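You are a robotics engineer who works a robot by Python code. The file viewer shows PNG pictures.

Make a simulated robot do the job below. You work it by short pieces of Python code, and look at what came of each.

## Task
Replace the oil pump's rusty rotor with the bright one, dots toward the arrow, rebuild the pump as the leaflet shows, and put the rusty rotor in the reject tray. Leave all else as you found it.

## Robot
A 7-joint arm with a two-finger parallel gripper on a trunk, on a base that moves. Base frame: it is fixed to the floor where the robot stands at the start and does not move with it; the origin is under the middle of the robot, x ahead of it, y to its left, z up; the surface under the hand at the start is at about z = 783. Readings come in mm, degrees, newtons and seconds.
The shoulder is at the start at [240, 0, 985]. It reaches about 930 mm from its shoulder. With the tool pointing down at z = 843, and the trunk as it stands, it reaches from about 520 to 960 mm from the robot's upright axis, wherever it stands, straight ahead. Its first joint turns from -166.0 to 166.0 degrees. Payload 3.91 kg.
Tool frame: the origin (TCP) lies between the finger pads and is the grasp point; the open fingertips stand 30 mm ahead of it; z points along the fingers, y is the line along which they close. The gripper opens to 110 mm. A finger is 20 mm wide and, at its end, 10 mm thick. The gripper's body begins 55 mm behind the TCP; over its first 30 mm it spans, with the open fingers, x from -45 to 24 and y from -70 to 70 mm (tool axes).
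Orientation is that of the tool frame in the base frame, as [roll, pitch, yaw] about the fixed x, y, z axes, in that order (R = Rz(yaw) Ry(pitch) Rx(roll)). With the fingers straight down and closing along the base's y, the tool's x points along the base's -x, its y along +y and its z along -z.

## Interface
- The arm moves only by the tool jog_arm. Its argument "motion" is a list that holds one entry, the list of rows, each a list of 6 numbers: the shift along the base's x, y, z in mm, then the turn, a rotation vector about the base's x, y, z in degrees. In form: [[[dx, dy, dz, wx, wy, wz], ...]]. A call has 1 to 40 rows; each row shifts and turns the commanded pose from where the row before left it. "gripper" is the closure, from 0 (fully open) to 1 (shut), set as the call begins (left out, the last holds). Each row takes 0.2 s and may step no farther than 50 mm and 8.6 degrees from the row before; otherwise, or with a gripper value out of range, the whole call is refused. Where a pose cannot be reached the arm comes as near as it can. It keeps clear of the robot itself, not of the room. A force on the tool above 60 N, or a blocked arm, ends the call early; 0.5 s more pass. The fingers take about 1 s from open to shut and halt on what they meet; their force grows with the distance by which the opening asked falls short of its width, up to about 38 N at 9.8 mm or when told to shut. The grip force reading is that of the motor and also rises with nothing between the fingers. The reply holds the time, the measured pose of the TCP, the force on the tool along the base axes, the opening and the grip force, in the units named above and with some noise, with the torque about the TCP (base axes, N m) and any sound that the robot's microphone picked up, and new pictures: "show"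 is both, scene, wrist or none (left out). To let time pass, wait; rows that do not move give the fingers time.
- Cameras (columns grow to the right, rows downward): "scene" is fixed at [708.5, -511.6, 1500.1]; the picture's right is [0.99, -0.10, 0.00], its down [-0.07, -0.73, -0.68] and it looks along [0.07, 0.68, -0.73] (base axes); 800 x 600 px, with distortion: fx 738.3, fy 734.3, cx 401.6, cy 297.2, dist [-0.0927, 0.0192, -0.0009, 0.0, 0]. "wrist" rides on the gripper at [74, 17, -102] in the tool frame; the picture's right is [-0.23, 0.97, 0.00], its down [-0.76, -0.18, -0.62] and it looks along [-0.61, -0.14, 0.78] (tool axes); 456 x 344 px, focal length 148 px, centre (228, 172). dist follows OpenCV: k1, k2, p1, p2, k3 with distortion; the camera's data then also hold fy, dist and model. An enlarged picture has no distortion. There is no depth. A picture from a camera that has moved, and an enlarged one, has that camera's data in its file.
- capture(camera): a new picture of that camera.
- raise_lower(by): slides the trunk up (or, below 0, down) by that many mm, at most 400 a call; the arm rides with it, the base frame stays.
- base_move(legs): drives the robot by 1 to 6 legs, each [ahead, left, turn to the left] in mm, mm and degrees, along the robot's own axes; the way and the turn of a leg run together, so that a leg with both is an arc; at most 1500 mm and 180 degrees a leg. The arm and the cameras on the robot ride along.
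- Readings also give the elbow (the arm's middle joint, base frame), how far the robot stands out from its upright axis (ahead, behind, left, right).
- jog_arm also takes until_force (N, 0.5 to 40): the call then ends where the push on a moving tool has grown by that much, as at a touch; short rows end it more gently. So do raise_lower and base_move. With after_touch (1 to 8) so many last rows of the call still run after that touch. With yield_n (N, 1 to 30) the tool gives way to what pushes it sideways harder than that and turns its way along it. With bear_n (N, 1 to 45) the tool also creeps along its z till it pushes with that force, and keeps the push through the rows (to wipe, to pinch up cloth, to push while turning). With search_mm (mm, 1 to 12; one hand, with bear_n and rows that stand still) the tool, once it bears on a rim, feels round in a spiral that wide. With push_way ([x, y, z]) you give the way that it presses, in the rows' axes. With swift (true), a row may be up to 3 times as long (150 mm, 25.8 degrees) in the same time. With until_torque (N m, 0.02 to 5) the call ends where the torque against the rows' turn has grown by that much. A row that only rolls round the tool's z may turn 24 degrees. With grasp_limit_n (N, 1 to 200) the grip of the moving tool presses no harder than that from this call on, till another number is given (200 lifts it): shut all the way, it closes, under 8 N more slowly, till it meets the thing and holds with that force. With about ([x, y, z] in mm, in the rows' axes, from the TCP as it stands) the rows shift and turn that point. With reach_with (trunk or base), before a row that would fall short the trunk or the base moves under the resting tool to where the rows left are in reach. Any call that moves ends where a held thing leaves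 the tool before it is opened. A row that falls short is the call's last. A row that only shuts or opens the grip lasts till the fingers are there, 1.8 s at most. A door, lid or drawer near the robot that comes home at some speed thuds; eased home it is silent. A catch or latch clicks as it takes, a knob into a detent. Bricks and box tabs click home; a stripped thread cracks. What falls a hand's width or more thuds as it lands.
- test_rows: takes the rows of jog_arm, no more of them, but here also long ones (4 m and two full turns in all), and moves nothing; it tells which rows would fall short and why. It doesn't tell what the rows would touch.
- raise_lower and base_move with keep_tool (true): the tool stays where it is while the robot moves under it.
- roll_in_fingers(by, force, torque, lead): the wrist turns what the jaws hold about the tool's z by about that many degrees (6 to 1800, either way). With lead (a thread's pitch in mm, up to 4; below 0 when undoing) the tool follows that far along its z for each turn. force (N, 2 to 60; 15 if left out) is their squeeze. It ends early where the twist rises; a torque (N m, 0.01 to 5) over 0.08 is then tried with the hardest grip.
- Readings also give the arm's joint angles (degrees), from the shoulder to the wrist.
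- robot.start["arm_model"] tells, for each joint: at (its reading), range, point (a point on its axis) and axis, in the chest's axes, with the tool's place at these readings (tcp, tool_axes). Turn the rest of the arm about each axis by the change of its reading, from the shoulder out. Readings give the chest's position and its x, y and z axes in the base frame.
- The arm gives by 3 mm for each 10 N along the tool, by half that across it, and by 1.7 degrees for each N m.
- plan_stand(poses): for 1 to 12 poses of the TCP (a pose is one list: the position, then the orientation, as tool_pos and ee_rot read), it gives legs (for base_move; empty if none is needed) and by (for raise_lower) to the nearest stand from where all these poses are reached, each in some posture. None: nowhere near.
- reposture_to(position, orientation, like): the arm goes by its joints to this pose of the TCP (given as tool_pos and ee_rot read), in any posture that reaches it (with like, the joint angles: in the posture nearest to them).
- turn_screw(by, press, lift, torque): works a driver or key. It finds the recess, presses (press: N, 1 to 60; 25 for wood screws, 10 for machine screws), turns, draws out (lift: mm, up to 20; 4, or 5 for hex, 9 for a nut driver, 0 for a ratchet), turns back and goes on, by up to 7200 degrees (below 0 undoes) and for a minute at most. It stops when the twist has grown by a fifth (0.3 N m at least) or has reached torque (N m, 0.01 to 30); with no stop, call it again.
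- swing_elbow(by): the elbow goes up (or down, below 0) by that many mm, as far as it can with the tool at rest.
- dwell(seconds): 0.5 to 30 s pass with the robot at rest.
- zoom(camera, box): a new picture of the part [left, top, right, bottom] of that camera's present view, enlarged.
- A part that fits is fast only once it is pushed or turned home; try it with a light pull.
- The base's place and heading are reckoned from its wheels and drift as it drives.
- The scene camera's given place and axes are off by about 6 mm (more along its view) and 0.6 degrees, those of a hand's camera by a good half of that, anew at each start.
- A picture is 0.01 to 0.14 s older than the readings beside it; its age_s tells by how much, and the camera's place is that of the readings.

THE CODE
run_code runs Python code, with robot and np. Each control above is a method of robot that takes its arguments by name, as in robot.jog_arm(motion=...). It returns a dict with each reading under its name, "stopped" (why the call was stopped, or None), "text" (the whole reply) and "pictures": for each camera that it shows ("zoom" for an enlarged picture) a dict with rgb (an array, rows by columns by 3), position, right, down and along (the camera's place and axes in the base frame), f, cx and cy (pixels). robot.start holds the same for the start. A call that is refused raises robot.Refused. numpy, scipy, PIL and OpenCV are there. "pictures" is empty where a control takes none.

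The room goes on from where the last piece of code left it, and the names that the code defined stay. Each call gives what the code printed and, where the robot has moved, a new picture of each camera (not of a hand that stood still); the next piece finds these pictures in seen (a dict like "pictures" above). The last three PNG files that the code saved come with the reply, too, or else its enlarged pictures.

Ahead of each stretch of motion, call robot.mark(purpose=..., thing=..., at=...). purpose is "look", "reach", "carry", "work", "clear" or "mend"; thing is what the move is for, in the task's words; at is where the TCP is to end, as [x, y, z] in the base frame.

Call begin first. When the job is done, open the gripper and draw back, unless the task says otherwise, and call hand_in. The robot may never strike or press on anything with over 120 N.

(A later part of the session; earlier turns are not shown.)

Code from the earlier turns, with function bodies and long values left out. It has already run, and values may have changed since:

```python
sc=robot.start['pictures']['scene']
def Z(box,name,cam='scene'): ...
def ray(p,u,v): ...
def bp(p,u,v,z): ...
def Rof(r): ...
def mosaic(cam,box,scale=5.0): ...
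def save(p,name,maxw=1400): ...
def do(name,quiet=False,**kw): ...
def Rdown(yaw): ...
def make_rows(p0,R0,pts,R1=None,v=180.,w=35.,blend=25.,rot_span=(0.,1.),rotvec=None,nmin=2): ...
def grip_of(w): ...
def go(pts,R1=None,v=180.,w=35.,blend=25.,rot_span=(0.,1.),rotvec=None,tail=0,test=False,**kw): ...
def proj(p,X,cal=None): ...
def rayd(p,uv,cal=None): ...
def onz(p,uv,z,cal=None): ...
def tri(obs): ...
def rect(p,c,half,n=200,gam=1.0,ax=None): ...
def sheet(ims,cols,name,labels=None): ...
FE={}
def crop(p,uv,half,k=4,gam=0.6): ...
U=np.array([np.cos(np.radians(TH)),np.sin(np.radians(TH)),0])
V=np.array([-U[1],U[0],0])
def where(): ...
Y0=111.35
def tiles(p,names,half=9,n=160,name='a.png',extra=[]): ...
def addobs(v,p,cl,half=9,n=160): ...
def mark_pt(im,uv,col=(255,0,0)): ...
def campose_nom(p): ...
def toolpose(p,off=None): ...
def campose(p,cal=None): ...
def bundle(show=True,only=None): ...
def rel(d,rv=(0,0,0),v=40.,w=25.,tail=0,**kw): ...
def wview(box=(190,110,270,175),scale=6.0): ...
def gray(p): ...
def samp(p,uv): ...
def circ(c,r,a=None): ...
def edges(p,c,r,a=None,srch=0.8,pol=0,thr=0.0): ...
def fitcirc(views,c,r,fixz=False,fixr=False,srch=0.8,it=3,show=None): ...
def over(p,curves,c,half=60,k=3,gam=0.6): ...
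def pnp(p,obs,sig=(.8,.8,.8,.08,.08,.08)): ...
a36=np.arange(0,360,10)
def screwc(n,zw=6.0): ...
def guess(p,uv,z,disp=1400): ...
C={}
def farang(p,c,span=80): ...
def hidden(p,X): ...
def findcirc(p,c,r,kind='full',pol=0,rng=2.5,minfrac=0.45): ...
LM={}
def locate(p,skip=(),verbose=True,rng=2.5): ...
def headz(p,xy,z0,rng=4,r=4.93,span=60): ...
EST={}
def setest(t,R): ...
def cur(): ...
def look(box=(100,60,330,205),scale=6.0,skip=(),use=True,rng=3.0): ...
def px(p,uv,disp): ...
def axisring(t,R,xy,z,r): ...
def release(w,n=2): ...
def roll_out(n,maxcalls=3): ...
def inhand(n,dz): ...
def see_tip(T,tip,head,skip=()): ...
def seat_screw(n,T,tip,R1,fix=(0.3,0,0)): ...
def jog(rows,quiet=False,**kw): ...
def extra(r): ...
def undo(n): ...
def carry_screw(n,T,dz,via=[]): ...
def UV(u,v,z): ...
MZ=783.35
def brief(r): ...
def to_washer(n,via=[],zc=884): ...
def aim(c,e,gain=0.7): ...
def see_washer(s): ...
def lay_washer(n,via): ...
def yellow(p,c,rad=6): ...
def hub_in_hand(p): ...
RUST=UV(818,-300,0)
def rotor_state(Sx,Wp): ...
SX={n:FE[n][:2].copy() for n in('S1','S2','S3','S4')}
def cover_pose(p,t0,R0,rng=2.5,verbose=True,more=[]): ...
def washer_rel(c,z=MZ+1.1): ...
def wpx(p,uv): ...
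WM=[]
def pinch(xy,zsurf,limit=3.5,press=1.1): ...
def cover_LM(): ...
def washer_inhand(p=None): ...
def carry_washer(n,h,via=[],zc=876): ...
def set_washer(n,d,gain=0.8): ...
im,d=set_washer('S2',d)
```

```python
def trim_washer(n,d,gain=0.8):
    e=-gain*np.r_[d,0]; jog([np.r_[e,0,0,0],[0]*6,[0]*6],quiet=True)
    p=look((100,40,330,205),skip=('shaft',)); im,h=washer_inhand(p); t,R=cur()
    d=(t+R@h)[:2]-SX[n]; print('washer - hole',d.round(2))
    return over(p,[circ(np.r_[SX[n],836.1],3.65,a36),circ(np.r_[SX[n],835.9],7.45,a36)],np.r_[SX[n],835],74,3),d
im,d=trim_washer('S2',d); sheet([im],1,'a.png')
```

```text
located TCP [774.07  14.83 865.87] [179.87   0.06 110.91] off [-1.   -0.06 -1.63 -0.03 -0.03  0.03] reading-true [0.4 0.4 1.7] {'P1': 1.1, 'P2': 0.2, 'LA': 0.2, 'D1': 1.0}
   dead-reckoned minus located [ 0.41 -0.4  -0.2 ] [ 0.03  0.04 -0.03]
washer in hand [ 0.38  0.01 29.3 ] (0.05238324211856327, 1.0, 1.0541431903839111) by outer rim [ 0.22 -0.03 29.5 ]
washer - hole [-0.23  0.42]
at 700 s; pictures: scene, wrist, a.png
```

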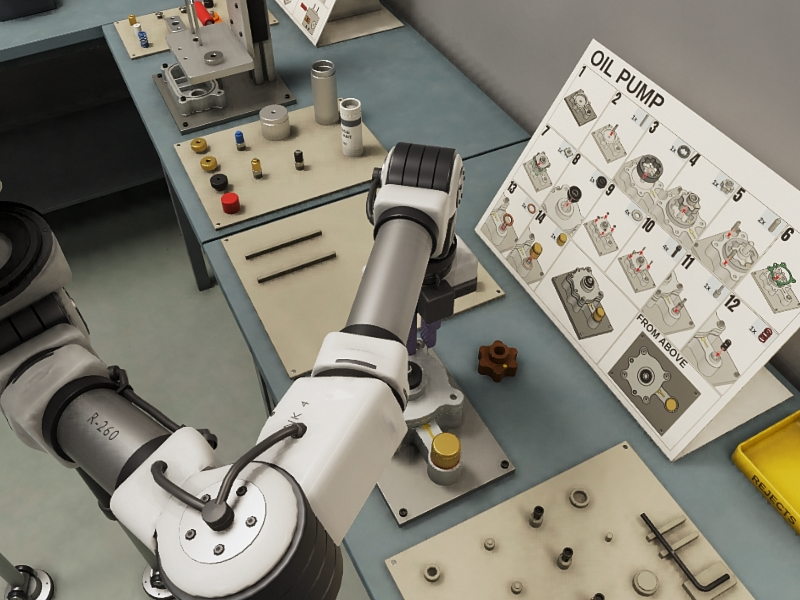

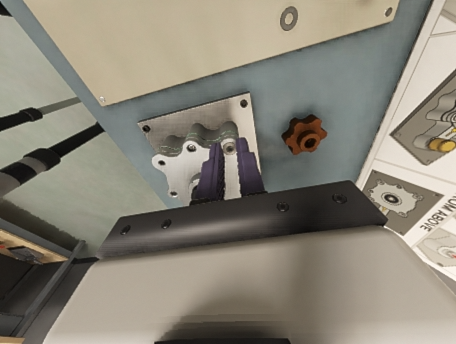

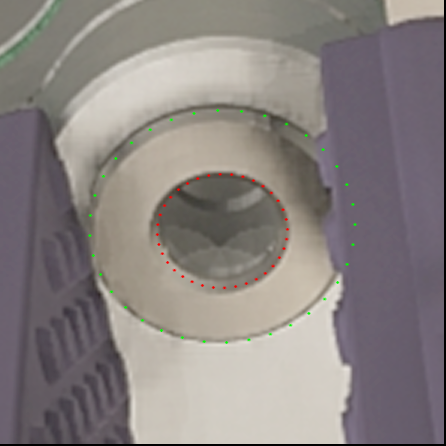

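```python
def glide(pts,R1=None,slow=4.0,v=130,blend=20,w=50,rot_span=(0,1),**kw):
    """a flowing move whose last few mm are slow"""
    p0,R0=cur(); pts=[np.array(p,float) for p in pts]; last=pts[-1].copy(); pts[-1]=last+[0,0,slow]
    rows=np.r_[make_rows(p0,R0,pts,R1,v,w,blend,rot_span),[[0,0,-slow*0.6,0,0,0],[0,0,-slow*0.4,0,0,0],[0]*6,[0]*6]]
    for i in range(0,len(rows),40):
        r=jog(rows[i:i+40],**kw)
        if r['stopped']: break
    return r
def fetch_washer(c,via=[],zc=878):
    t,R=cur()
    robot.mark(purpose='clear',thing='washer on the cover',at=[float(t[0]),float(t[1]),880.0]); release(19.5,1)
    robot.mark(purpose='reach',thing='washer',at=[float(c[0]),float(c[1]),814.0])
    glide([[t[0],t[1],zc]]+via+[[c[0],c[1],zc-8],[c[0],c[1],820]],Rdown(Y0),blend=[5]+[15]*len(via)+[30])
    e=EST['t'].copy(); p=look((100,70,385,205),skip=('shaft',))
    f=findcirc(p,c,7.45,'far',0,2.5); print('washer seen',f[0].round(2),f[1:],'expected',c.round(2))
    t,R=cur(); setest(0.35*e+0.65*t,R)
    r=pinch(f[0],MZ); im,h=washer_inhand(); return im,h,r
im,h,r=fetch_washer(WM[1]); sheet([im],1,'a.png')
```

```text
t 703.7 pos [770.0, 135.5, 821.7] rot [180.0, 0.1, 111.5] F [0.7, 0.3, 0.1] T [0.0, -0.01, 0.0] w 19.8 gf 0.1 j7 -25 elb [707, -218, 1058] mean force: [0.06, 0.31, 0.1]
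located TCP [768.59 136.66 819.4 ] [179.98  -0.04 111.32] off [-0.91  0.35 -0.65  0.    0.02 -0.01] reading-true [ 1.4 -1.2  2.3] {'LA': 0.1, 'LB': 0.1}
   dead-reckoned minus located [-0.28  0.26  0.6 ] [-0.04  0.01  0.03]
washer seen [767.9  137.14 784.65] (0.07477920669936466, 0.975609756097561, 0.9799401760101318) expected [768.31 136.92 784.65]
t 705.4 pos [767.6, 137.2, 816.3] rot [180.0, 0.1, 111.5] F [-0.3, -0.7, 0.6] T [0.01, -0.02, 0.01] w 19.8 gf 0.1 j7 -25 elb [713, -218, 1056] stopped in row 6: the force on the tool changed by as much as was asked; the commanded pose now lies on the row's line, as far along as the tool got
t 706.1 pos [767.6, 137.2, 816.3] rot [180.0, 0.1, 111.5] F [0.7, -0.4, 2.6] T [0.0, 0.07, -0.03] w 19.8 gf 0.1 j7 -25 elb [713, -218, 1056] mean force: [0.42, 0.02, 2.67]
t 707.7 pos [767.3, 136.3, 815.8] rot [180.0, 0.1, 111.5] F [0.8, 0.2, 2.3] T [-0.02, 0.0, 0.04] w 13.4 gf 4.2 j7 -25 elb [710, -220, 1054] mean force: [0.29, -0.78, 2.71]
washer in hand [-0.13 -0.04 29.3 ] (0.050126585551156566, 1.0, 1.0984597206115723) by outer rim [-0.08 -0.06 29.5 ]
at 708 s; pictures: scene, wrist, a.png
```

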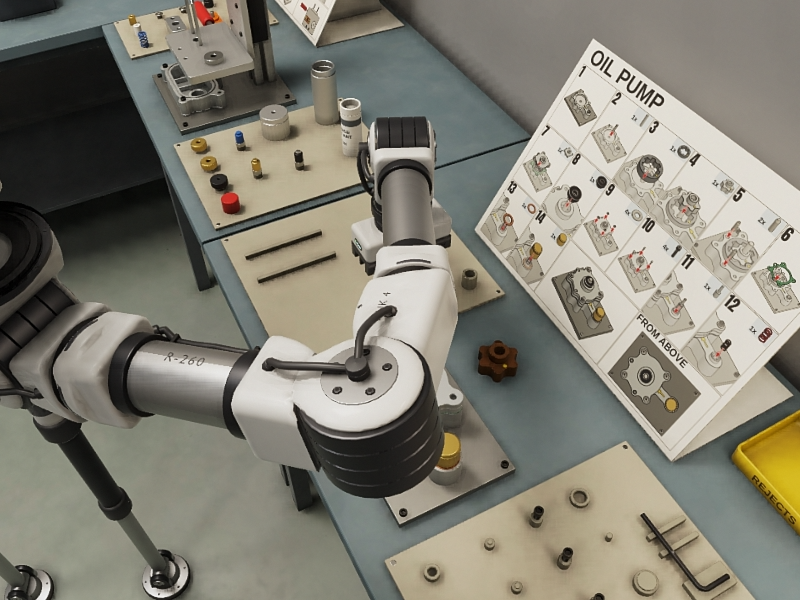

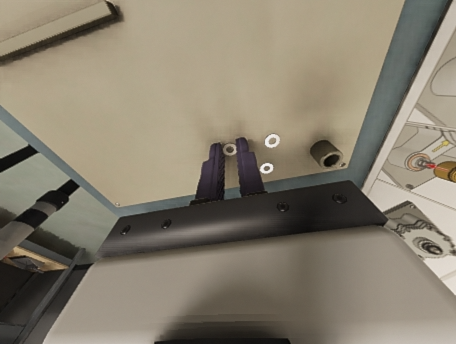

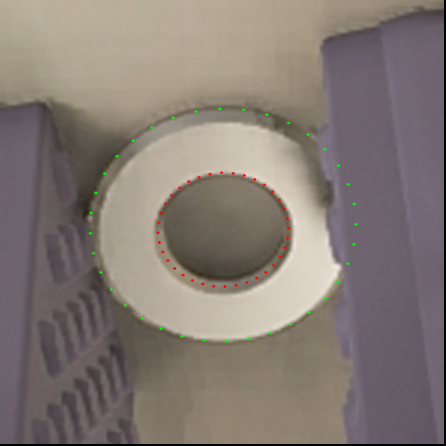

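```python
def carry_washer(n,h,via=[],zc=878):
    t,R=cur(); setest([t[0],t[1],MZ+30.2],R); g=np.r_[SX[n],0]-Rdown(Y0)@np.r_[h[:2],0]
    robot.mark(purpose='carry',thing='washer (onto its screw hole)',at=[float(g[0]),float(g[1]),865.5])
    r=glide([[t[0],t[1],zc]]+via+[[g[0],g[1],zc+2],[g[0],g[1],868.5]],Rdown(Y0),v=115,slow=3.0,blend=[30]+[15]*len(via)+[5])
    if r['stopped']: return None,None,r
    p=look((100,40,330,205),skip=('shaft',)); im,h=washer_inhand(p); t,R=cur()
    d=(t+R@h)[:2]-SX[n]; print('washer - hole',d.round(2)); return im,d,r
def set_washer(n,d,gain=0.6):
    e=-gain*np.r_[d,0]
    r=rel([e+[0,0,-1.5],e+[0,0,-7]],v=8,until_force=2.5)
    p=look((100,40,330,205),skip=('shaft',)); im,h=washer_inhand(p); t,R=cur()
    d=(t+R@h)[:2]-SX[n]; print('washer - hole',d.round(2))
    return over(p,[circ(np.r_[SX[n],836.1],3.65,a36),circ(np.r_[SX[n],835.9],7.45,a36)],np.r_[SX[n],835],74,3),d
im,d,r=carry_washer('S1',h)
if d is not None and np.linalg.norm(d)<3:
    im2,d=set_washer('S1',d); sheet([im,im2],2,'a.png')
```

```text
t 711.2 pos [702.2, -12.9, 868.6] rot [180.0, 0.1, 111.5] F [-0.5, 0.6, -0.9] T [0.0, -0.01, -0.01] w 13.5 gf 4.7 j7 -35 elb [583, -352, 1062] mean force: [-0.01, 0.03, -0.14]
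located TCP [702.51 -13.32 867.95] [179.99   0.   111.34] off [-0.72  1.07 -1.46  0.01  0.    0.04] reading-true [-0.3  0.4  0.6] {'P1': 0.8, 'P2': 0.2, 'LA': 0.4, 'D1': 0.8, 'D2': 0.4}
   dead-reckoned minus located [0.58 0.66 0.55] [0.   0.01 0.01]
washer in hand [-0.16 -0.1  29.3 ] (0.05496570017491287, 1.0, 0.850309431552887) by outer rim [-0.26 -0.03 29.5 ]
washer - hole [-0.63 -0.7 ]
t 712.7 pos [703.6, -13.5, 867.2] rot [180.0, 0.1, 111.5] F [-0.2, -0.1, 1.0] T [0.0, -0.02, 0.01] w 13.5 gf 4.7 j7 -35 elb [585, -353, 1063] stopped in row 5: the force on the tool changed by as much as was asked; the commanded pose now lies on the row's line, as far along as the tool got
located TCP [702.48 -13.23 865.54] [179.98   0.03 111.37] off [-0.93 -0.65 -0.78 -0.    0.   -0.04] reading-true [ 1.1 -0.3  1.7] {'P1': 0.7, 'P2': 0.3, 'LA': 0.6, 'D1': 0.6, 'D2': 0.3}
   dead-reckoned minus located [ 0.37  0.29 -0.07] [-0.08 -0.01  0.13]
washer in hand [-0.2  -0.22 29.3 ] (0.04930360537711387, 0.8536585365853658, 0.8102600574493408) by outer rim [-0.27 -0.01 29.5 ]
washer - hole [-0.73 -0.7 ]
at 713 s; pictures: scene, wrist, a.png
```

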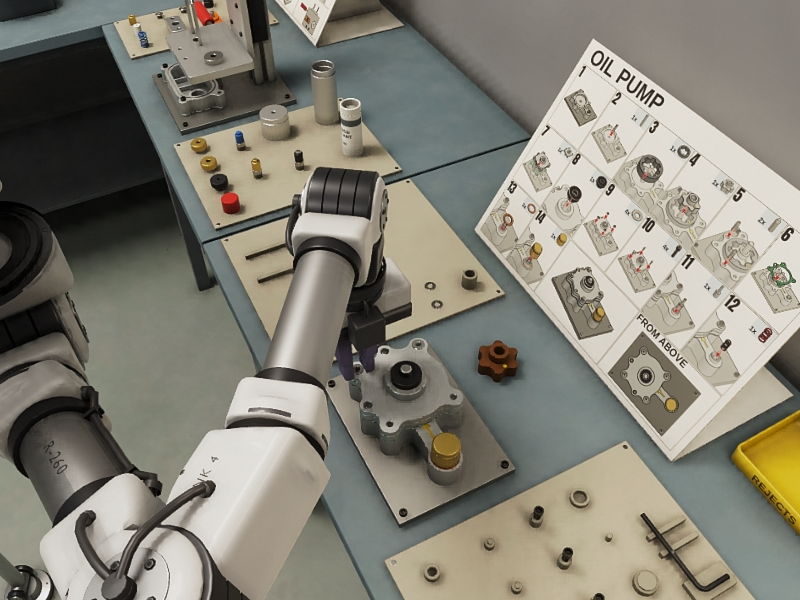

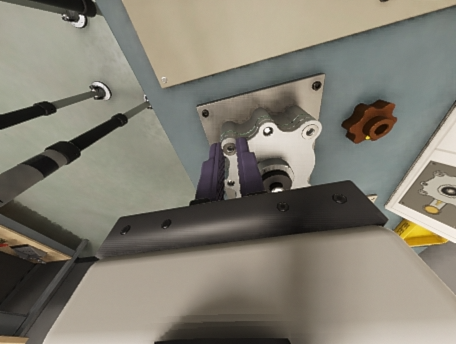

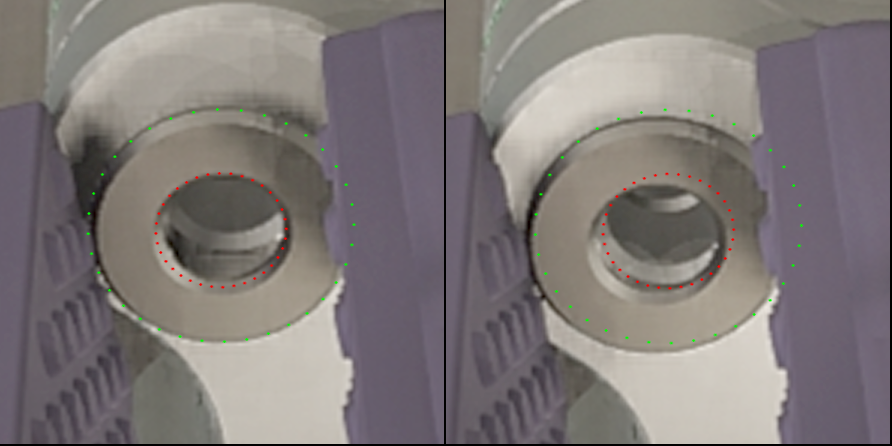

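```python
im,d=trim_washer('S1',d,0.65)
if np.linalg.norm(d)<0.6:
    im2,h,r=fetch_washer(WM[2]); sheet([im,im2],2,'a.png')
else: sheet([im],1,'a.png')
```

```text
located TCP [703.57 -12.4  865.53] [179.97   0.01 111.33] off [-0.82 -0.48 -1.14 -0.03  0.04  0.08] reading-true [-0.3  0.7  2.4] {'P1': 0.8, 'P2': 0.1, 'LA': 0.5, 'D1': 0.5, 'D2': 0.5}
   dead-reckoned minus located [-0.61 -0.38  0.02] [-0.02  0.    0.04]
washer in hand [-0.22 -0.2  29.3 ] (0.04088125961121136, 0.9512195121951219, 0.8997834324836731) by outer rim [-0.27 -0.01 29.5 ]
washer - hole [0.38 0.13]
t 717.5 pos [812.6, 119.2, 822.1] rot [179.9, -0.2, 111.4] F [-0.1, 0.0, 0.5] T [0.01, -0.01, 0.0] w 19.6 gf 0.1 j7 -33 elb [708, -225, 1048] mean force: [0.24, -0.11, -0.42]
located TCP [812.18 119.7  820.86] [-179.89   -0.15  111.34] off [-1.34  0.59 -1.19  0.    0.02  0.01] reading-true [ 0.4 -0.5  1.2] {'LB': 0.2}
   dead-reckoned minus located [-0.22 -0.79 -0.86] [-0.1  -0.16  0.01]
washer seen [811.45 118.56 784.65] (0.06845581866465134, 0.975609756097561, 0.9866474270820618) expected [811.96 118.9  784.65]
t 719.3 pos [811.1, 117.9, 816.2] rot [179.9, -0.2, 111.4] F [0.6, 0.0, -0.4] T [0.0, 0.0, 0.01] w 19.6 gf 0.0 j7 -33 elb [710, -229, 1048] stopped in row 6: the force on the tool changed by as much as was asked; the commanded pose now lies on the row's line, as far along as the tool got
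t 719.9 pos [811.1, 117.9, 816.2] rot [179.9, -0.2, 111.4] F [0.3, -0.2, 3.0] T [-0.04, 0.0, -0.01] w 19.6 gf 0.0 j7 -33 elb [709, -229, 1046] mean force: [0.47, -0.01, 2.59]
t 721.7 pos [811.1, 117.9, 816.2] rot [179.9, -0.1, 111.4] F [1.7, 0.1, 2.6] T [-0.01, -0.02, 0.05] w 13.7 gf 6.4 j7 -33 elb [707, -227, 1049] mean force: [0.24, 0.03, 2.74]
washer in hand [ 0.33 -0.03 29.3 ] (0.039189017736006804, 1.0, 1.149664282798767) by outer rim [ 0.4  -0.06 29.5 ]
at 722 s; pictures: scene, wrist, a.png
```

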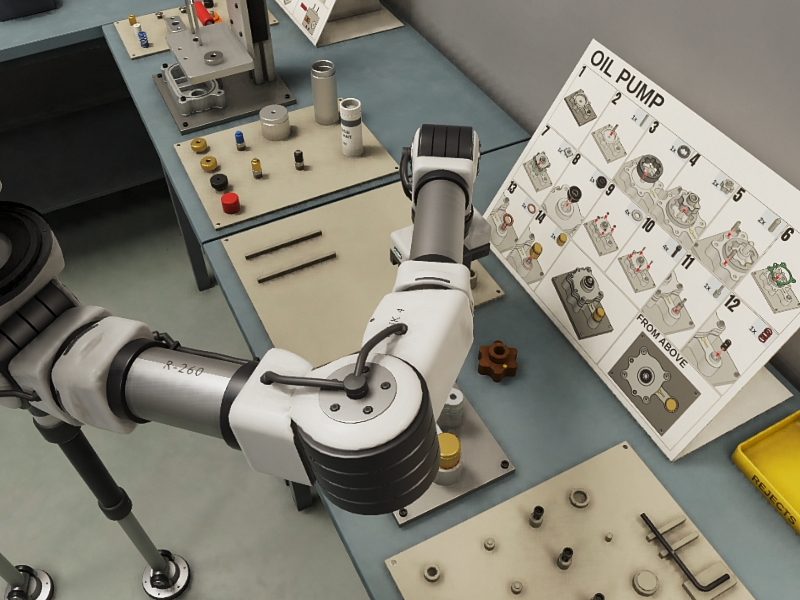

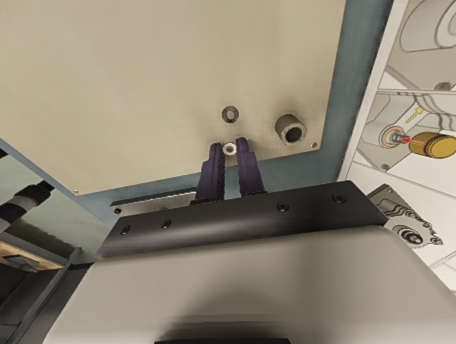

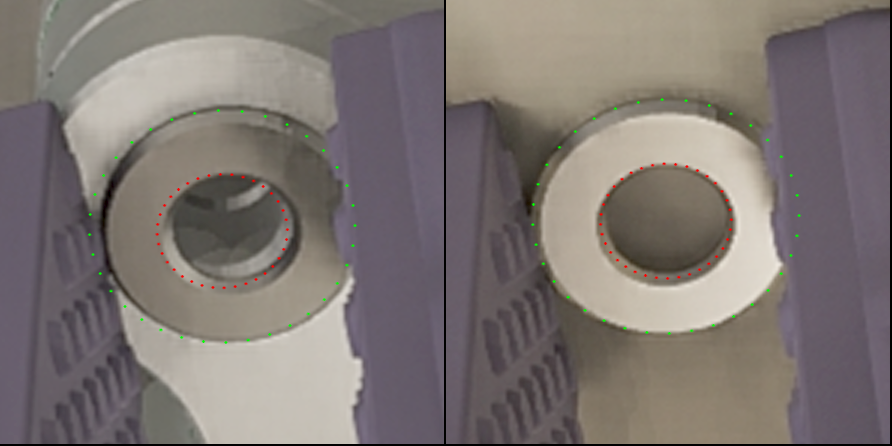

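```python
im,d,r=carry_washer('S3',h)
if d is not None and np.linalg.norm(d)<3:
    im2,d=set_washer('S3',d,0.7); sheet([im,im2],2,'a.png')
```

```text
t 723.3 pos [808.6, 96.5, 876.7] rot [180.0, 0.2, 111.3] F [-0.9, -0.1, -0.1] T [0.0, 0.0, 0.0] w 2.8 gf 0.1 j7 -35 elb [690, -242, 1077] stopped in row 6: the held thing left the tool; the commanded pose is now the measured one
at 723 s; pictures: scene, wrist
```

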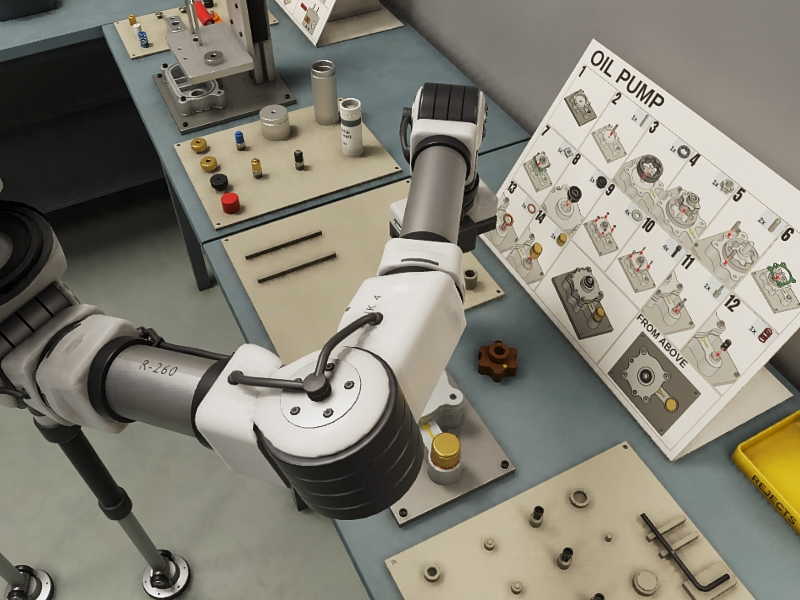

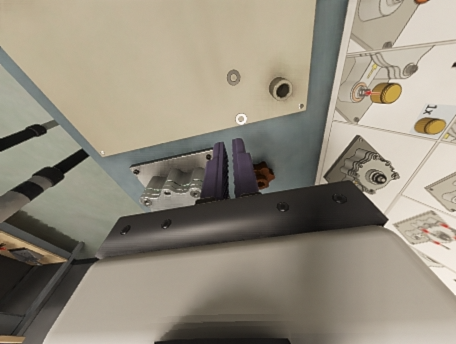

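```python
Wp=look((90,50,385,205),skip=('shaft','D1','D2'))
c=onz(Wp,wpx(Wp,(241,119)),MZ+1.3); f=findcirc(Wp,c,7.45,'far',0,2.0); print(f,f[0]@U,f[0]@V); W3c=f[0]
print('mat edge v',FE['LB']@V-8,FE['LA']@V-8)
sheet([over(Wp,[circ(W3c,7.45,a36)],W3c,110,2)],1,'a.png')
```

```text
located TCP [809.76  97.34 875.49] [179.92  -0.15 111.3 ] off [ 0.53  0.33 -0.91  0.01 -0.03 -0.02] reading-true [-1.2 -0.8  1.2] {'P1': 0.4, 'LA': 0.6, 'LB': 0.1}
   dead-reckoned minus located [ 0.69 -0.88  0.42] [-0.35 -0.05 -0.  ]
(array([823.711, 108.859, 784.65 ]), 0.1058544818215621, 0.975609756097561, 0.8000140190124512) 806.8143640304056 -198.49535373576515
mat edge v -209.19095069263156 -208.60042485196863
at 723 s; pictures: a.png
```

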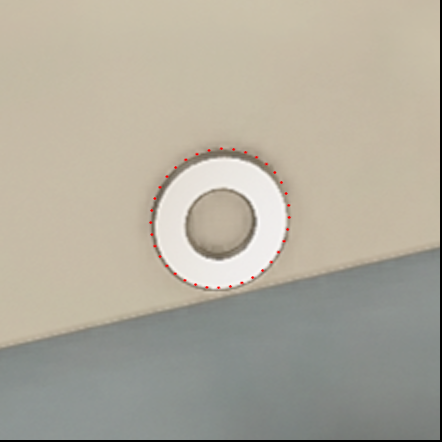

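```python
def pinch(xy,zsurf,w=12.5,press=0.9):
    r=go([[xy[0],xy[1],zsurf+34.5],[xy[0],xy[1],zsurf+27.5]],v=10,blend=1.5,until_force=3)
    jog([[0,0,-press,0,0,0],[0]*6],quiet=True)
    return jog([[0]*6]*3,gripper=grip_of(w),grasp_limit_n=200)
def at_washer(c):
    e=EST['t'].copy(); p=look((100,70,385,205),skip=('shaft',))
    f=findcirc(p,c,7.45,'far',0,2.5); print('washer seen',f[0].round(2),f[1:],'expected',c.round(2))
    t,R=cur(); setest(0.3*e+0.7*t,R)
    r=pinch(f[0],MZ); im,h=washer_inhand(); return im,h,r
c=W3c
robot.mark(purpose='mend',thing='washer (pick it up again)',at=[float(c[0]),float(c[1]),814.0])
glide([[c[0],c[1],850],[c[0],c[1],820]],Rdown(Y0),v=90,gripper=grip_of(19.5),grasp_limit_n=200)
im,h,r=at_washer(c); sheet([im],1,'a.png')
```

```text
t 725.1 pos [823.9, 108.8, 821.0] rot [179.9, 0.0, 111.4] F [0.7, 1.6, 0.6] T [-0.02, -0.02, 0.0] w 19.0 gf 0.0 j7 -35 elb [706, -232, 1052] mean force: [-0.07, -0.57, -0.17]
located TCP [823.18 108.91 820.38] [179.97  -0.19 111.34] off [-0.52  0.14 -0.36 -0.    0.01  0.  ] reading-true [ 0.7 -0.1  0.6] {'LB': 0.1}
   dead-reckoned minus located [ 0.53 -0.06 -0.38] [-0.19 -0.04  0.01]
washer seen [823.35 108.58 784.65] (0.07175042902885131, 1.0, 1.0513832569122314) expected [823.71 108.86 784.65]
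t 726.8 pos [824.8, 108.8, 815.6] rot [179.9, 0.0, 111.4] F [0.6, -0.1, 1.1] T [0.01, 0.03, -0.04] w 19.0 gf 0.2 j7 -35 elb [704, -235, 1045] stopped in row 6: the force on the tool changed by as much as was asked; the commanded pose now lies on the row's line, as far along as the tool got
t 728.5 pos [825.0, 108.9, 815.6] rot [179.9, 0.0, 111.4] F [0.6, -0.2, 2.5] T [-0.01, 0.0, 0.0] w 13.8 gf 2.6 j7 -35 elb [704, -235, 1045] mean force: [0.46, 0.33, 2.74]
washer in hand [ 0.06 -0.04 29.3 ] (0.04746011800558625, 1.0, 1.1352883577346802) by outer rim [ 0.14 -0.06 29.5 ]
at 729 s; pictures: scene, wrist, a.png
```

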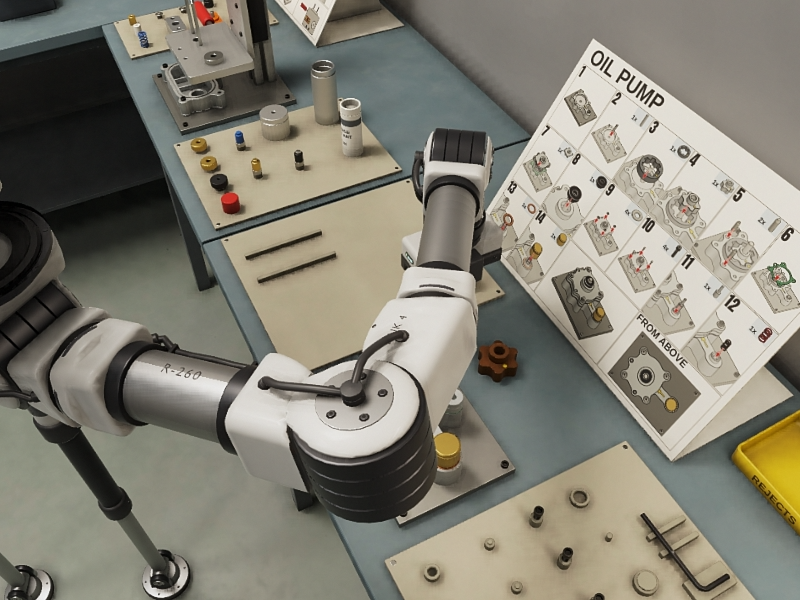

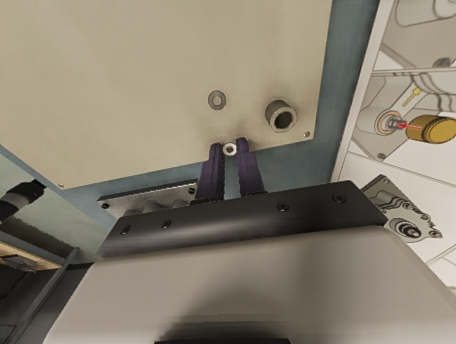

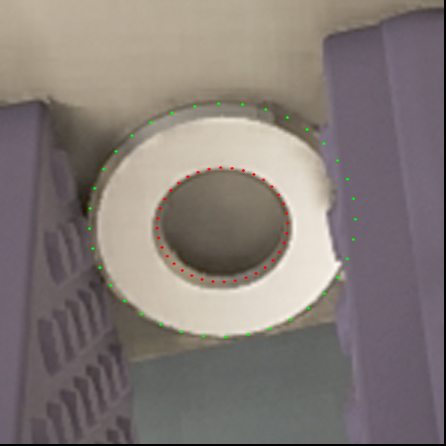

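```python
def carry_washer(n,h,via=[],zc=878):
    t,R=cur(); setest([t[0],t[1],MZ+30.2],R); g=np.r_[SX[n],0]-Rdown(Y0)@np.r_[h[:2],0]
    robot.mark(purpose='carry',thing='washer (onto its screw hole)',at=[float(g[0]),float(g[1]),865.5])
    r=glide([[t[0],t[1],zc]]+via+[[g[0],g[1],zc+2],[g[0],g[1],868.5]],Rdown(Y0),v=90,slow=3.0,blend=[30]+[15]*len(via)+[5])
    if r['stopped']: return None,None,r
    p=look((100,40,330,205),skip=('shaft',)); im,h=washer_inhand(p); t,R=cur()
    d=(t+R@h)[:2]-SX[n]; print('washer - hole',d.round(2)); return im,d,r
im,d,r=carry_washer('S3',h)
if d is not None and np.linalg.norm(d)<3 and r['grip_force']>1:
    im2,d=set_washer('S3',d,0.7); sheet([im,im2],2,'a.png')
```

```text
t 731.2 pos [812.1, 11.8, 882.2] rot [-180.0, 0.0, 111.4] F [0.0, -0.3, -0.3] T [-0.02, 0.01, 0.02] w 13.0 gf 0.0 j7 -44 elb [640, -305, 1070] stopped in row 12: the held thing left the tool; the commanded pose is now the measured one
at 731 s; pictures: scene, wrist
```

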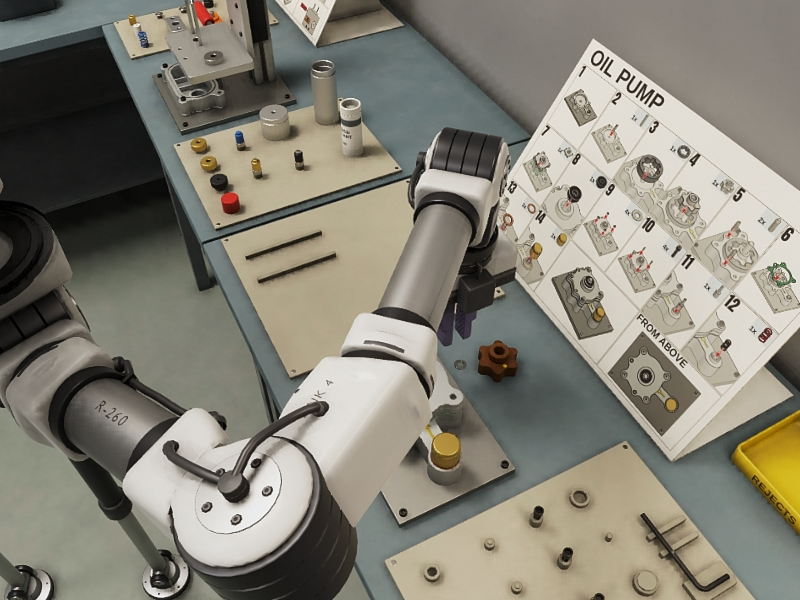

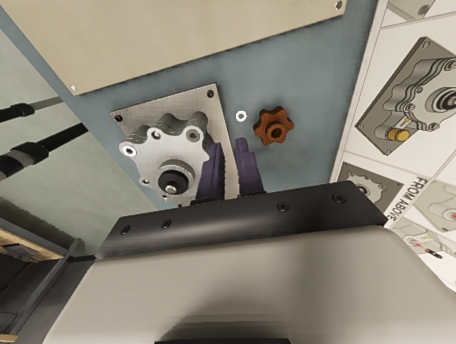

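```python
Wp=look((90,50,385,205),skip=('shaft',)); Sx=mosaic('scene',[420,320,540,410],6.0)
X,e=tri([(Wp,wpx(Wp,(241,116))),(Sx,proj(Sx,bp(sc,460,365,777)*0+onz(Wp,wpx(Wp,(241,116)),777.5)))]); 
x,med,k=fitcirc([(Wp,list(farang(Wp,X)),0),(Sx,list(farang(Sx,X)),0)],X,7.45,fixr=True,srch=1.5,it=4); print(x,med,k,x[:3]@U,x[:3]@V)
W3c=x[:3].copy()
print('plate edge u',FE['P2']@U+7,'rusty u,v',RUST@U,RUST@V)
sheet([over(Wp,[circ(W3c,7.45,a36)],W3c,200,1),over(Sx,[circ(W3c,7.45,a36)],W3c,200,1)],2,'a.png')
```

```text
located TCP [813.26  12.59 879.41] [179.93  -0.07 111.37] off [-0.5   0.04 -0.04 -0.03  0.03  0.06] reading-true [-1.2 -0.8  2.8] {'P1': 0.9, 'P2': 0.1, 'D1': 0.7}
   dead-reckoned minus located [-1.46 -1.16 -0.26] [-0.09  0.04  0.03]
[827.96   24.178 777.842   7.45 ] 0.08788802757425884 68 779.9428129567664 -278.9118633763257
plate edge u 756.6492738216009 rusty u,v 818.0 -300.00000000000006
at 731 s; pictures: a.png
```

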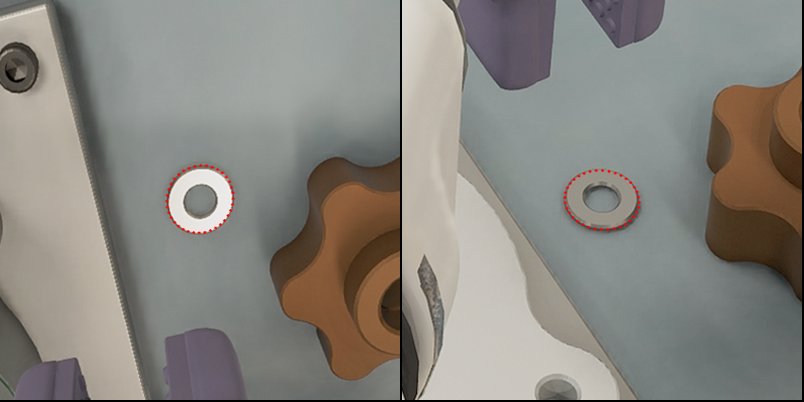

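```python
c=W3c; YW=Y0+70; BZ=776.5
robot.mark(purpose='mend',thing='washer (pick it up again)',at=[float(c[0]),float(c[1]),807.0])
glide([[c[0],c[1],872],[c[0],c[1],826]],Rdown(YW),v=60,w=45,slow=3,blend=6,rot_span=(0,0.55),gripper=grip_of(19.5))
e=EST['t'].copy(); Wp=look((100,40,385,205),skip=('shaft',))
f=findcirc(Wp,c,7.45,'far',0,2.5); print('washer seen',f[0].round(2),f[1:],'expected',c.round(2)); t,R=cur()
fo=[np.array([[c[0],c[1],z]])+np.array([[a,s*b,0] for a in np.linspace(-10,10,9) for b in(9.75,20.5) for s in(-1,1)])@R.T for z in(BZ,)]
sheet([over(Wp,[circ(f[0],7.45,a36)]+fo,c,220,1)],1,'a.png')
```

```text
t 735.9 pos [827.2, 22.9, 828.6] rot [180.0, -0.2, -178.9] F [0.6, 0.5, -1.1] T [0.0, 0.01, -0.01] w 18.8 gf 0.0 j7 -113 elb [662, -295, 1016] mean force: [-0.04, 0.39, -0.18]
located TCP [827.59  22.91 826.33] [ 179.94   -0.3  -178.86] off [-0.44  0.   -0.88 -0.01  0.01 -0.09] reading-true [-0.4 -0.   2.3] {'P2': 0.3, 'P3': 0.1, 'LB': 0.3}
   dead-reckoned minus located [ 0.37  1.27 -0.33] [-0.06 -0.3   0.21]
washer seen [827.9   24.26 777.84] (0.06653697549135096, 1.0, 0.8169768452644348) expected [827.96  24.18 777.84]
at 736 s; pictures: scene, wrist, a.png
```

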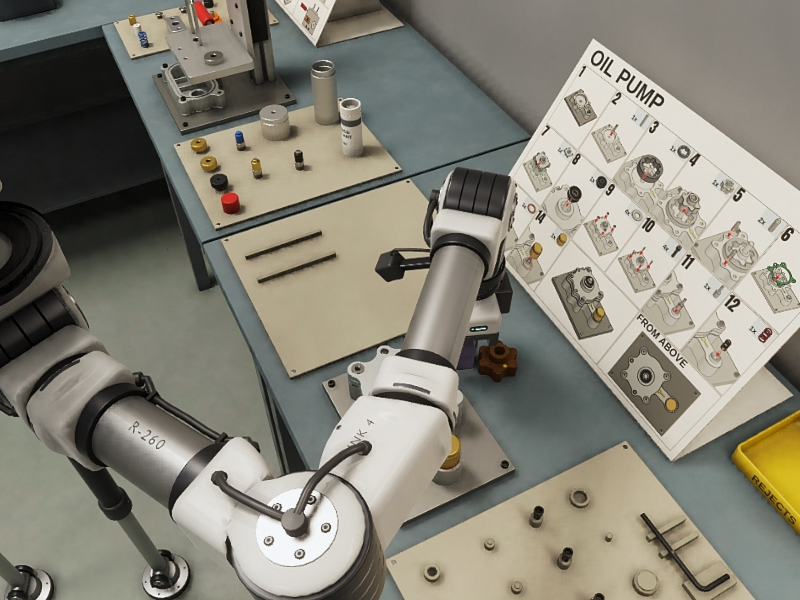

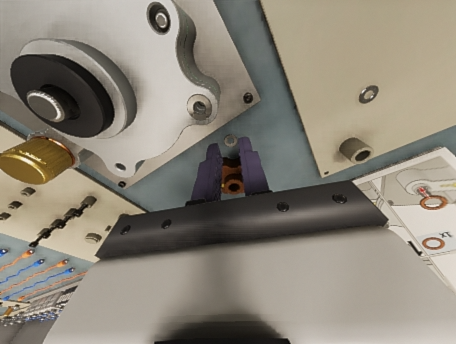

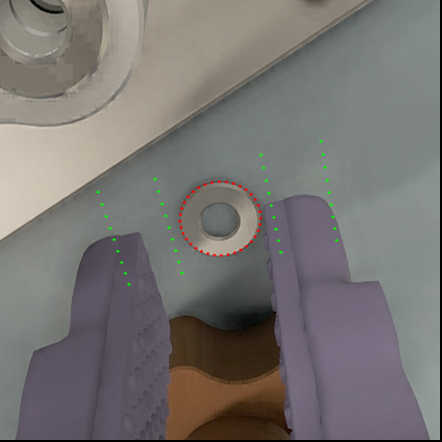

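```python
t,R=cur(); setest(0.25*e+0.75*t,R)
go([[c[0],c[1],820],[c[0],c[1],812]],v=25,blend=2,quiet=True)
r=pinch(c,BZ,w=11.2,press=1.1)
im,h=washer_inhand()
jog([[0,0,1,0,0,0],[0,0,1.5,0,0,0],[0,0,1.5,0,0,0],[0]*6])
im2,h=washer_inhand(); sheet([im,im2],2,'a.png')
```

```text
t 738.6 pos [827.9, 25.2, 810.0] rot [-179.9, -0.1, -178.9] F [0.1, -0.4, 0.3] T [-0.02, 0.0, 0.0] w 18.8 gf 0.0 j7 -113 elb [661, -296, 1008] stopped in row 5: the force on the tool changed by as much as was asked; the commanded pose now lies on the row's line, as far along as the tool got
t 740.0 pos [827.7, 25.3, 810.0] rot [-179.9, 0.0, -178.8] F [0.2, -0.4, 2.8] T [-0.05, -0.04, 0.02] w 13.5 gf 10.1 j7 -113 elb [661, -296, 1008] mean force: [-0.14, 0.15, 2.75]
washer in hand [-1.4  -0.14 29.3 ] (0.026820976592539125, 0.9512195121951219, 0.7296341061592102) by outer rim [-1.37 -0.07 29.5 ]
t 741.0 pos [827.8, 24.5, 812.1] rot [180.0, -0.1, -178.8] F [-1.3, -0.5, -0.4] T [0.01, 0.03, -0.01] w 13.5 gf 9.5 j7 -113 elb [664, -297, 1010] 
washer in hand [-1.53 -0.3  29.3 ] (0.031911794905727486, 0.8780487804878049, 0.7811091542243958) by outer rim [-1.39 -0.06 29.5 ]
at 741 s; pictures: scene, wrist, a.png
```

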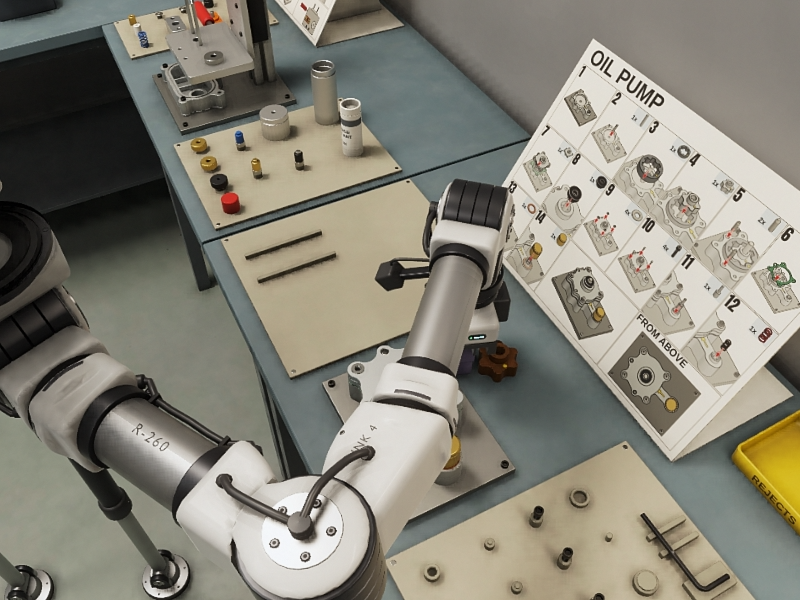

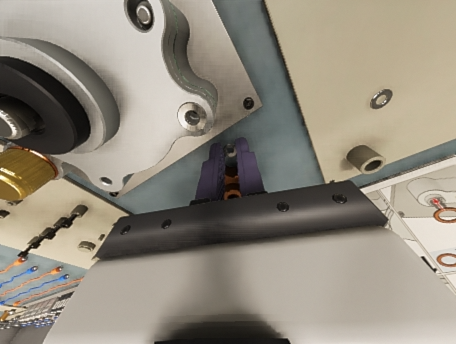

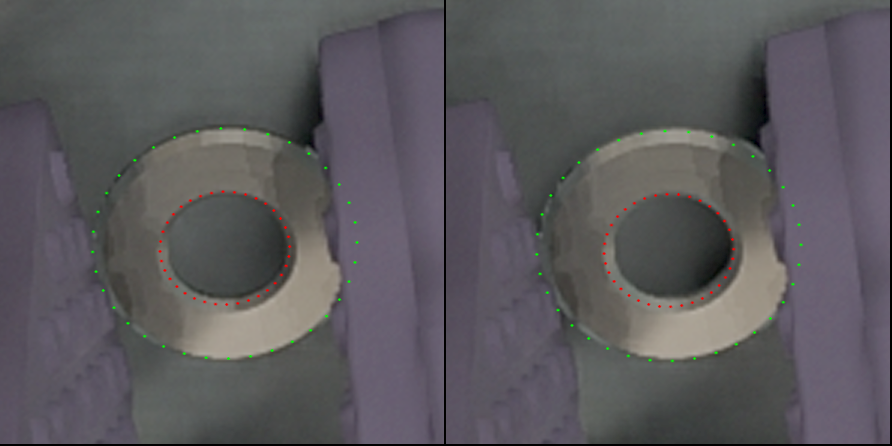

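```python
def carry_washer(n,h,via=[],zc=876,yaw=Y0,v=70):
    t,R=cur(); g=np.r_[SX[n],0]-Rdown(yaw)@np.r_[h[:2],0]
    robot.mark(purpose='carry',thing='washer (onto its screw hole)',at=[float(g[0]),float(g[1]),865.5])
    r=glide([[t[0],t[1],zc]]+via+[[g[0],g[1],zc],[g[0],g[1],868.5]],Rdown(yaw),v=v,slow=3.0,blend=[25]+[15]*len(via)+[4])
    if r['stopped']: return None,None,r
    p=look((100,40,330,205),skip=('shaft',)); im,h=washer_inhand(p); t,R=cur()
    d=(t+R@h)[:2]-SX[n]; print('washer - hole',d.round(2)); return im,d,r
t,R=cur(); setest([t[0],t[1],BZ+30.9+2.9],R)
im,d,r=carry_washer('S3',np.array([-1.4,0,29.3]),yaw=YW)
if d is not None and np.linalg.norm(d)<3 and r['grip_force']>1:
    im2,d=set_washer('S3',d,0.7); sheet([im,im2],2,'a.png')
```

```text
t 744.7 pos [803.2, -60.4, 871.4] rot [179.8, 0.1, -178.3] F [-1.1, 0.4, -0.5] T [-0.01, 0.03, 0.02] w 13.5 gf 9.8 j7 -121 elb [597, -353, 1030] mean force: [0.18, -0.06, -0.18]
located TCP [801.53 -60.21 869.76] [ 179.89   -0.06 -178.3 ] off [-0.1  -0.92 -0.56  0.01 -0.07  0.04] reading-true [ 1.7 -0.2  1.6] {'P2': 0.6, 'P4': 0.2, 'D1': 0.5}
   dead-reckoned minus located [ 0.32  0.22 -1.26] [-0.11 -0.06 -0.35]
washer in hand [-1.68  0.14 29.3 ] (0.06888351840557627, 0.7804878048780488, 0.6506022214889526) by outer rim [-1.42 -0.04 29.5 ]
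washer - hole [-0.07 -0.01]
t 746.4 pos [801.7, -59.3, 866.7] rot [179.8, 0.1, -178.3] F [0.1, -0.6, 0.3] T [0.01, 0.01, -0.02] w 13.5 gf 9.5 j7 -121 elb [597, -357, 1023] stopped in row 6: the force on the tool changed by as much as was asked; the commanded pose now lies on the row's line, as far along as the tool got
located TCP [801.66 -60.48 865.52] [ 179.86   -0.08 -178.29] off [-0.02 -0.54 -0.93 -0.02 -0.08  0.02] reading-true [0.  1.2 1.2] {'P2': 0.8, 'P4': 0.3, 'D1': 0.7}
   dead-reckoned minus located [-0.08  0.28 -0.55] [ 0.06 -0.17 -0.01]
washer in hand [-1.51  0.11 29.3 ] (0.07631573338270714, 0.975609756097561, 0.6511251330375671) by outer rim [-1.62 -0.04 29.5 ]
washer - hole [-0.12 -0.3 ]
at 746 s; pictures: scene, wrist, a.png
```

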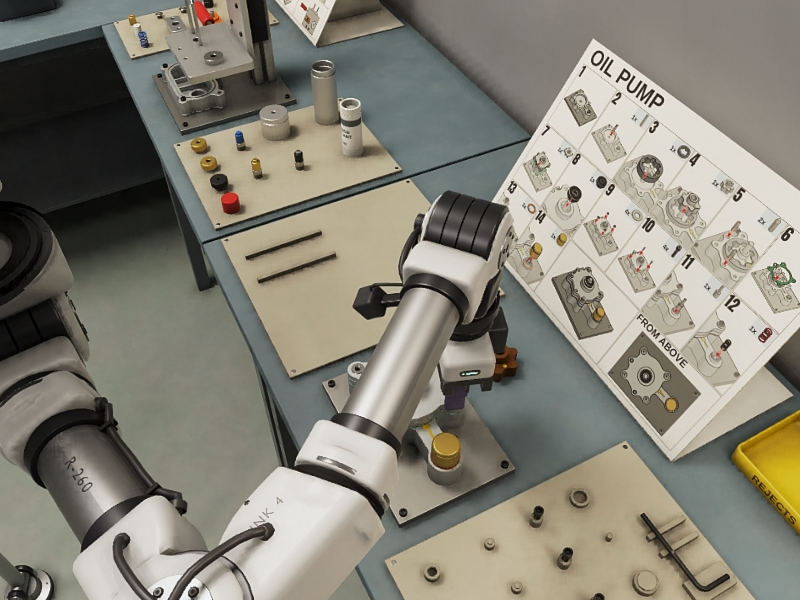

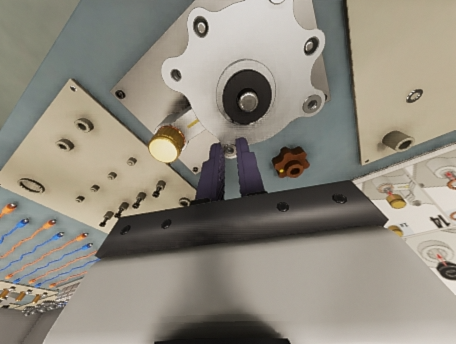

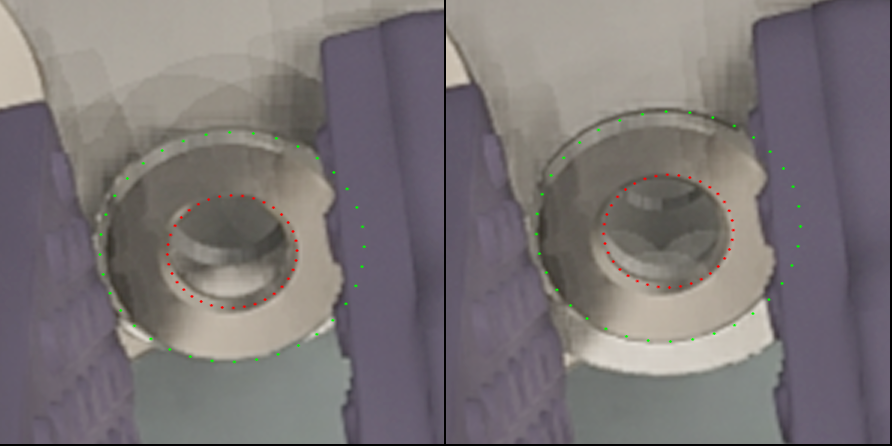

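```python
c=WM[3]; t,R=cur()
robot.mark(purpose='clear',thing='washer on the cover',at=[float(t[0]),float(t[1]),880.0]); release(19.5,1)
robot.mark(purpose='reach',thing='washer',at=[float(c[0]),float(c[1]),814.0])
glide([[t[0],t[1],882],[c[0],c[1],872],[c[0],c[1],820]],Rdown(Y0),blend=[5,30],rot_span=(0.1,0.85))
e=EST['t'].copy(); p=look((100,70,385,205),skip=('shaft',))
f=findcirc(p,c,7.45,'far',0,2.5); print('washer seen',f[0].round(2),f[1:],'expected',c.round(2))
t,R=cur(); setest(0.3*e+0.7*t,R)
r=pinch(f[0],MZ,w=11.2,press=1.1); im,h=washer_inhand(); sheet([im],1,'a.png')
```

```text
t 750.9 pos [806.8, 152.4, 821.9] rot [179.9, 0.1, 111.2] F [0.3, 0.5, 0.1] T [-0.01, -0.01, -0.03] w 19.5 gf 0.2 j7 -30 elb [722, -195, 1062] mean force: [0.08, 0.35, 0.08]
located TCP [806.47 153.66 820.75] [179.77  -0.08 111.28] off [-1.08 -0.05 -0.68  0.    0.02 -0.  ] reading-true [ 0.3 -1.3  1.2] {'LB': 0.1}
   dead-reckoned minus located [ 0.78 -1.3  -0.75] [-0.16  0.19  0.07]
washer seen [806.48 151.83 784.65] (0.0638453132839123, 1.0, 1.054482102394104) expected [807.25 152.36 784.65]
t 752.7 pos [807.2, 151.8, 816.0] rot [179.9, 0.1, 111.2] F [0.0, -1.3, -0.2] T [-0.04, 0.01, 0.01] w 19.5 gf 0.0 j7 -30 elb [720, -195, 1060] stopped in row 7: the force on the tool changed by as much as was asked; the commanded pose now lies on the row's line, as far along as the tool got
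t 754.4 pos [806.7, 151.8, 815.9] rot [180.0, 0.1, 111.2] F [-1.1, -0.5, 2.1] T [0.01, 0.03, -0.02] w 13.7 gf 8.2 j7 -30 elb [720, -195, 1060] mean force: [-0.66, -0.32, 2.72]
washer in hand [ 0.05  0.02 29.3 ] (0.04910309635716281, 1.0, 1.2673335075378418) by outer rim [ 0.11 -0.15 29.5 ]
at 754 s; pictures: scene, wrist, a.png
```

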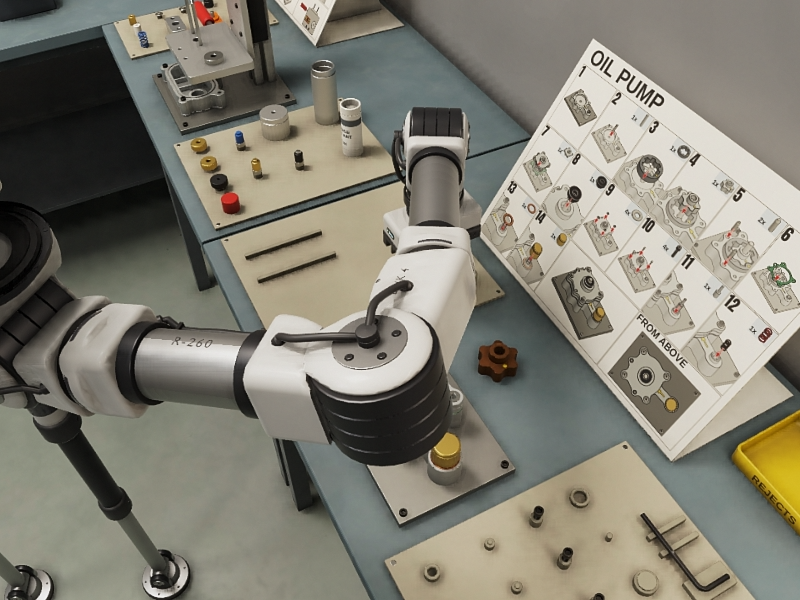

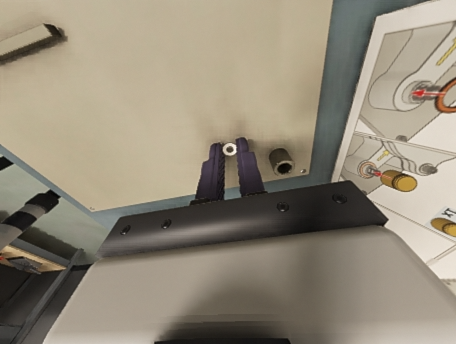

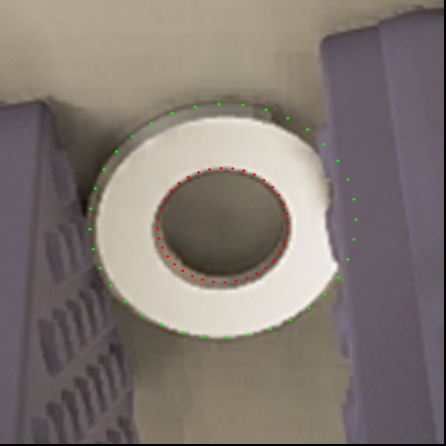

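```python
t,R=cur(); setest([t[0],t[1],MZ+30.0],R); t,R=cur(); n='S4'; g=np.r_[SX[n],0]-Rdown(Y0)@np.r_[h[:2],0]
robot.mark(purpose='carry',thing='washer (onto its screw hole)',at=[float(g[0]),float(g[1]),865.5])
r=glide([[t[0],t[1],819],UV(725,-190,819),UV(712,-222,885),UV(695,-272,903),[g[0]+4,g[1]+11,903],[g[0],g[1],886],[g[0],g[1],868.5]],Rdown(Y0),v=72,slow=3.0,blend=[3,15,20,15,6,4])
if not r['stopped']:
    p=look((100,40,330,205),skip=('shaft',)); im,h=washer_inhand(p); t,R=cur()
    d=(t+R@h)[:2]-SX[n]; print('washer - hole',d.round(2))
    if np.linalg.norm(d)<3 and r['grip_force']>1:
        im2,d=set_washer(n,d,0.7); sheet([im,im2],2,'a.png')
```

```text
t 761.1 pos [732.9, -88.0, 869.5] rot [-179.7, 0.2, 111.2] F [-0.3, 0.4, 0.0] T [0.02, 0.01, 0.01] w 13.7 gf 7.6 j7 -51 elb [526, -383, 1059] mean force: [-0.2, 0.07, 0.18]
located TCP [732.94 -88.62 868.31] [-179.66    0.06  111.16] off [-1.33  0.41 -1.28  0.01  0.04  0.  ] reading-true [-0.   0.6  1.2] {'P3': 0.2}
   dead-reckoned minus located [-0.79  1.01  0.19] [ 0.17 -0.29  0.19]
washer in hand [ 0.03 -0.18 29.3 ] (0.051427114913316085, 1.0, 0.8794994950294495) by outer rim [ 0.1  -0.55 29.5 ]
washer - hole [ 0.46 -1.2 ]
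t 762.6 pos [732.6, -88.4, 866.4] rot [-179.7, 0.2, 111.2] F [-0.5, -0.6, 0.1] T [0.03, 0.02, -0.05] w 13.7 gf 7.9 j7 -50 elb [527, -384, 1056] stopped in row 5: the force on the tool changed by as much as was asked; the commanded pose now lies on the row's line, as far along as the tool got
located TCP [731.82 -87.94 865.4 ] [-179.73    0.16  111.13] off [-0.73 -0.12 -0.89 -0.01  0.02 -0.04] reading-true [ 0.8 -0.5  1. ] {'P3': 0.3, 'D2': 0.1}
   dead-reckoned minus located [ 0.8   0.15 -0.73] [-0.04  0.01  0.07]
washer in hand [ 0.   -0.22 29.3 ] (0.03579933499602861, 0.9512195121951219, 0.9135440587997437) by outer rim [-0.08 -0.18 29.5 ]
washer - hole [-0.64 -0.59]
at 763 s; pictures: scene, wrist, a.png
```

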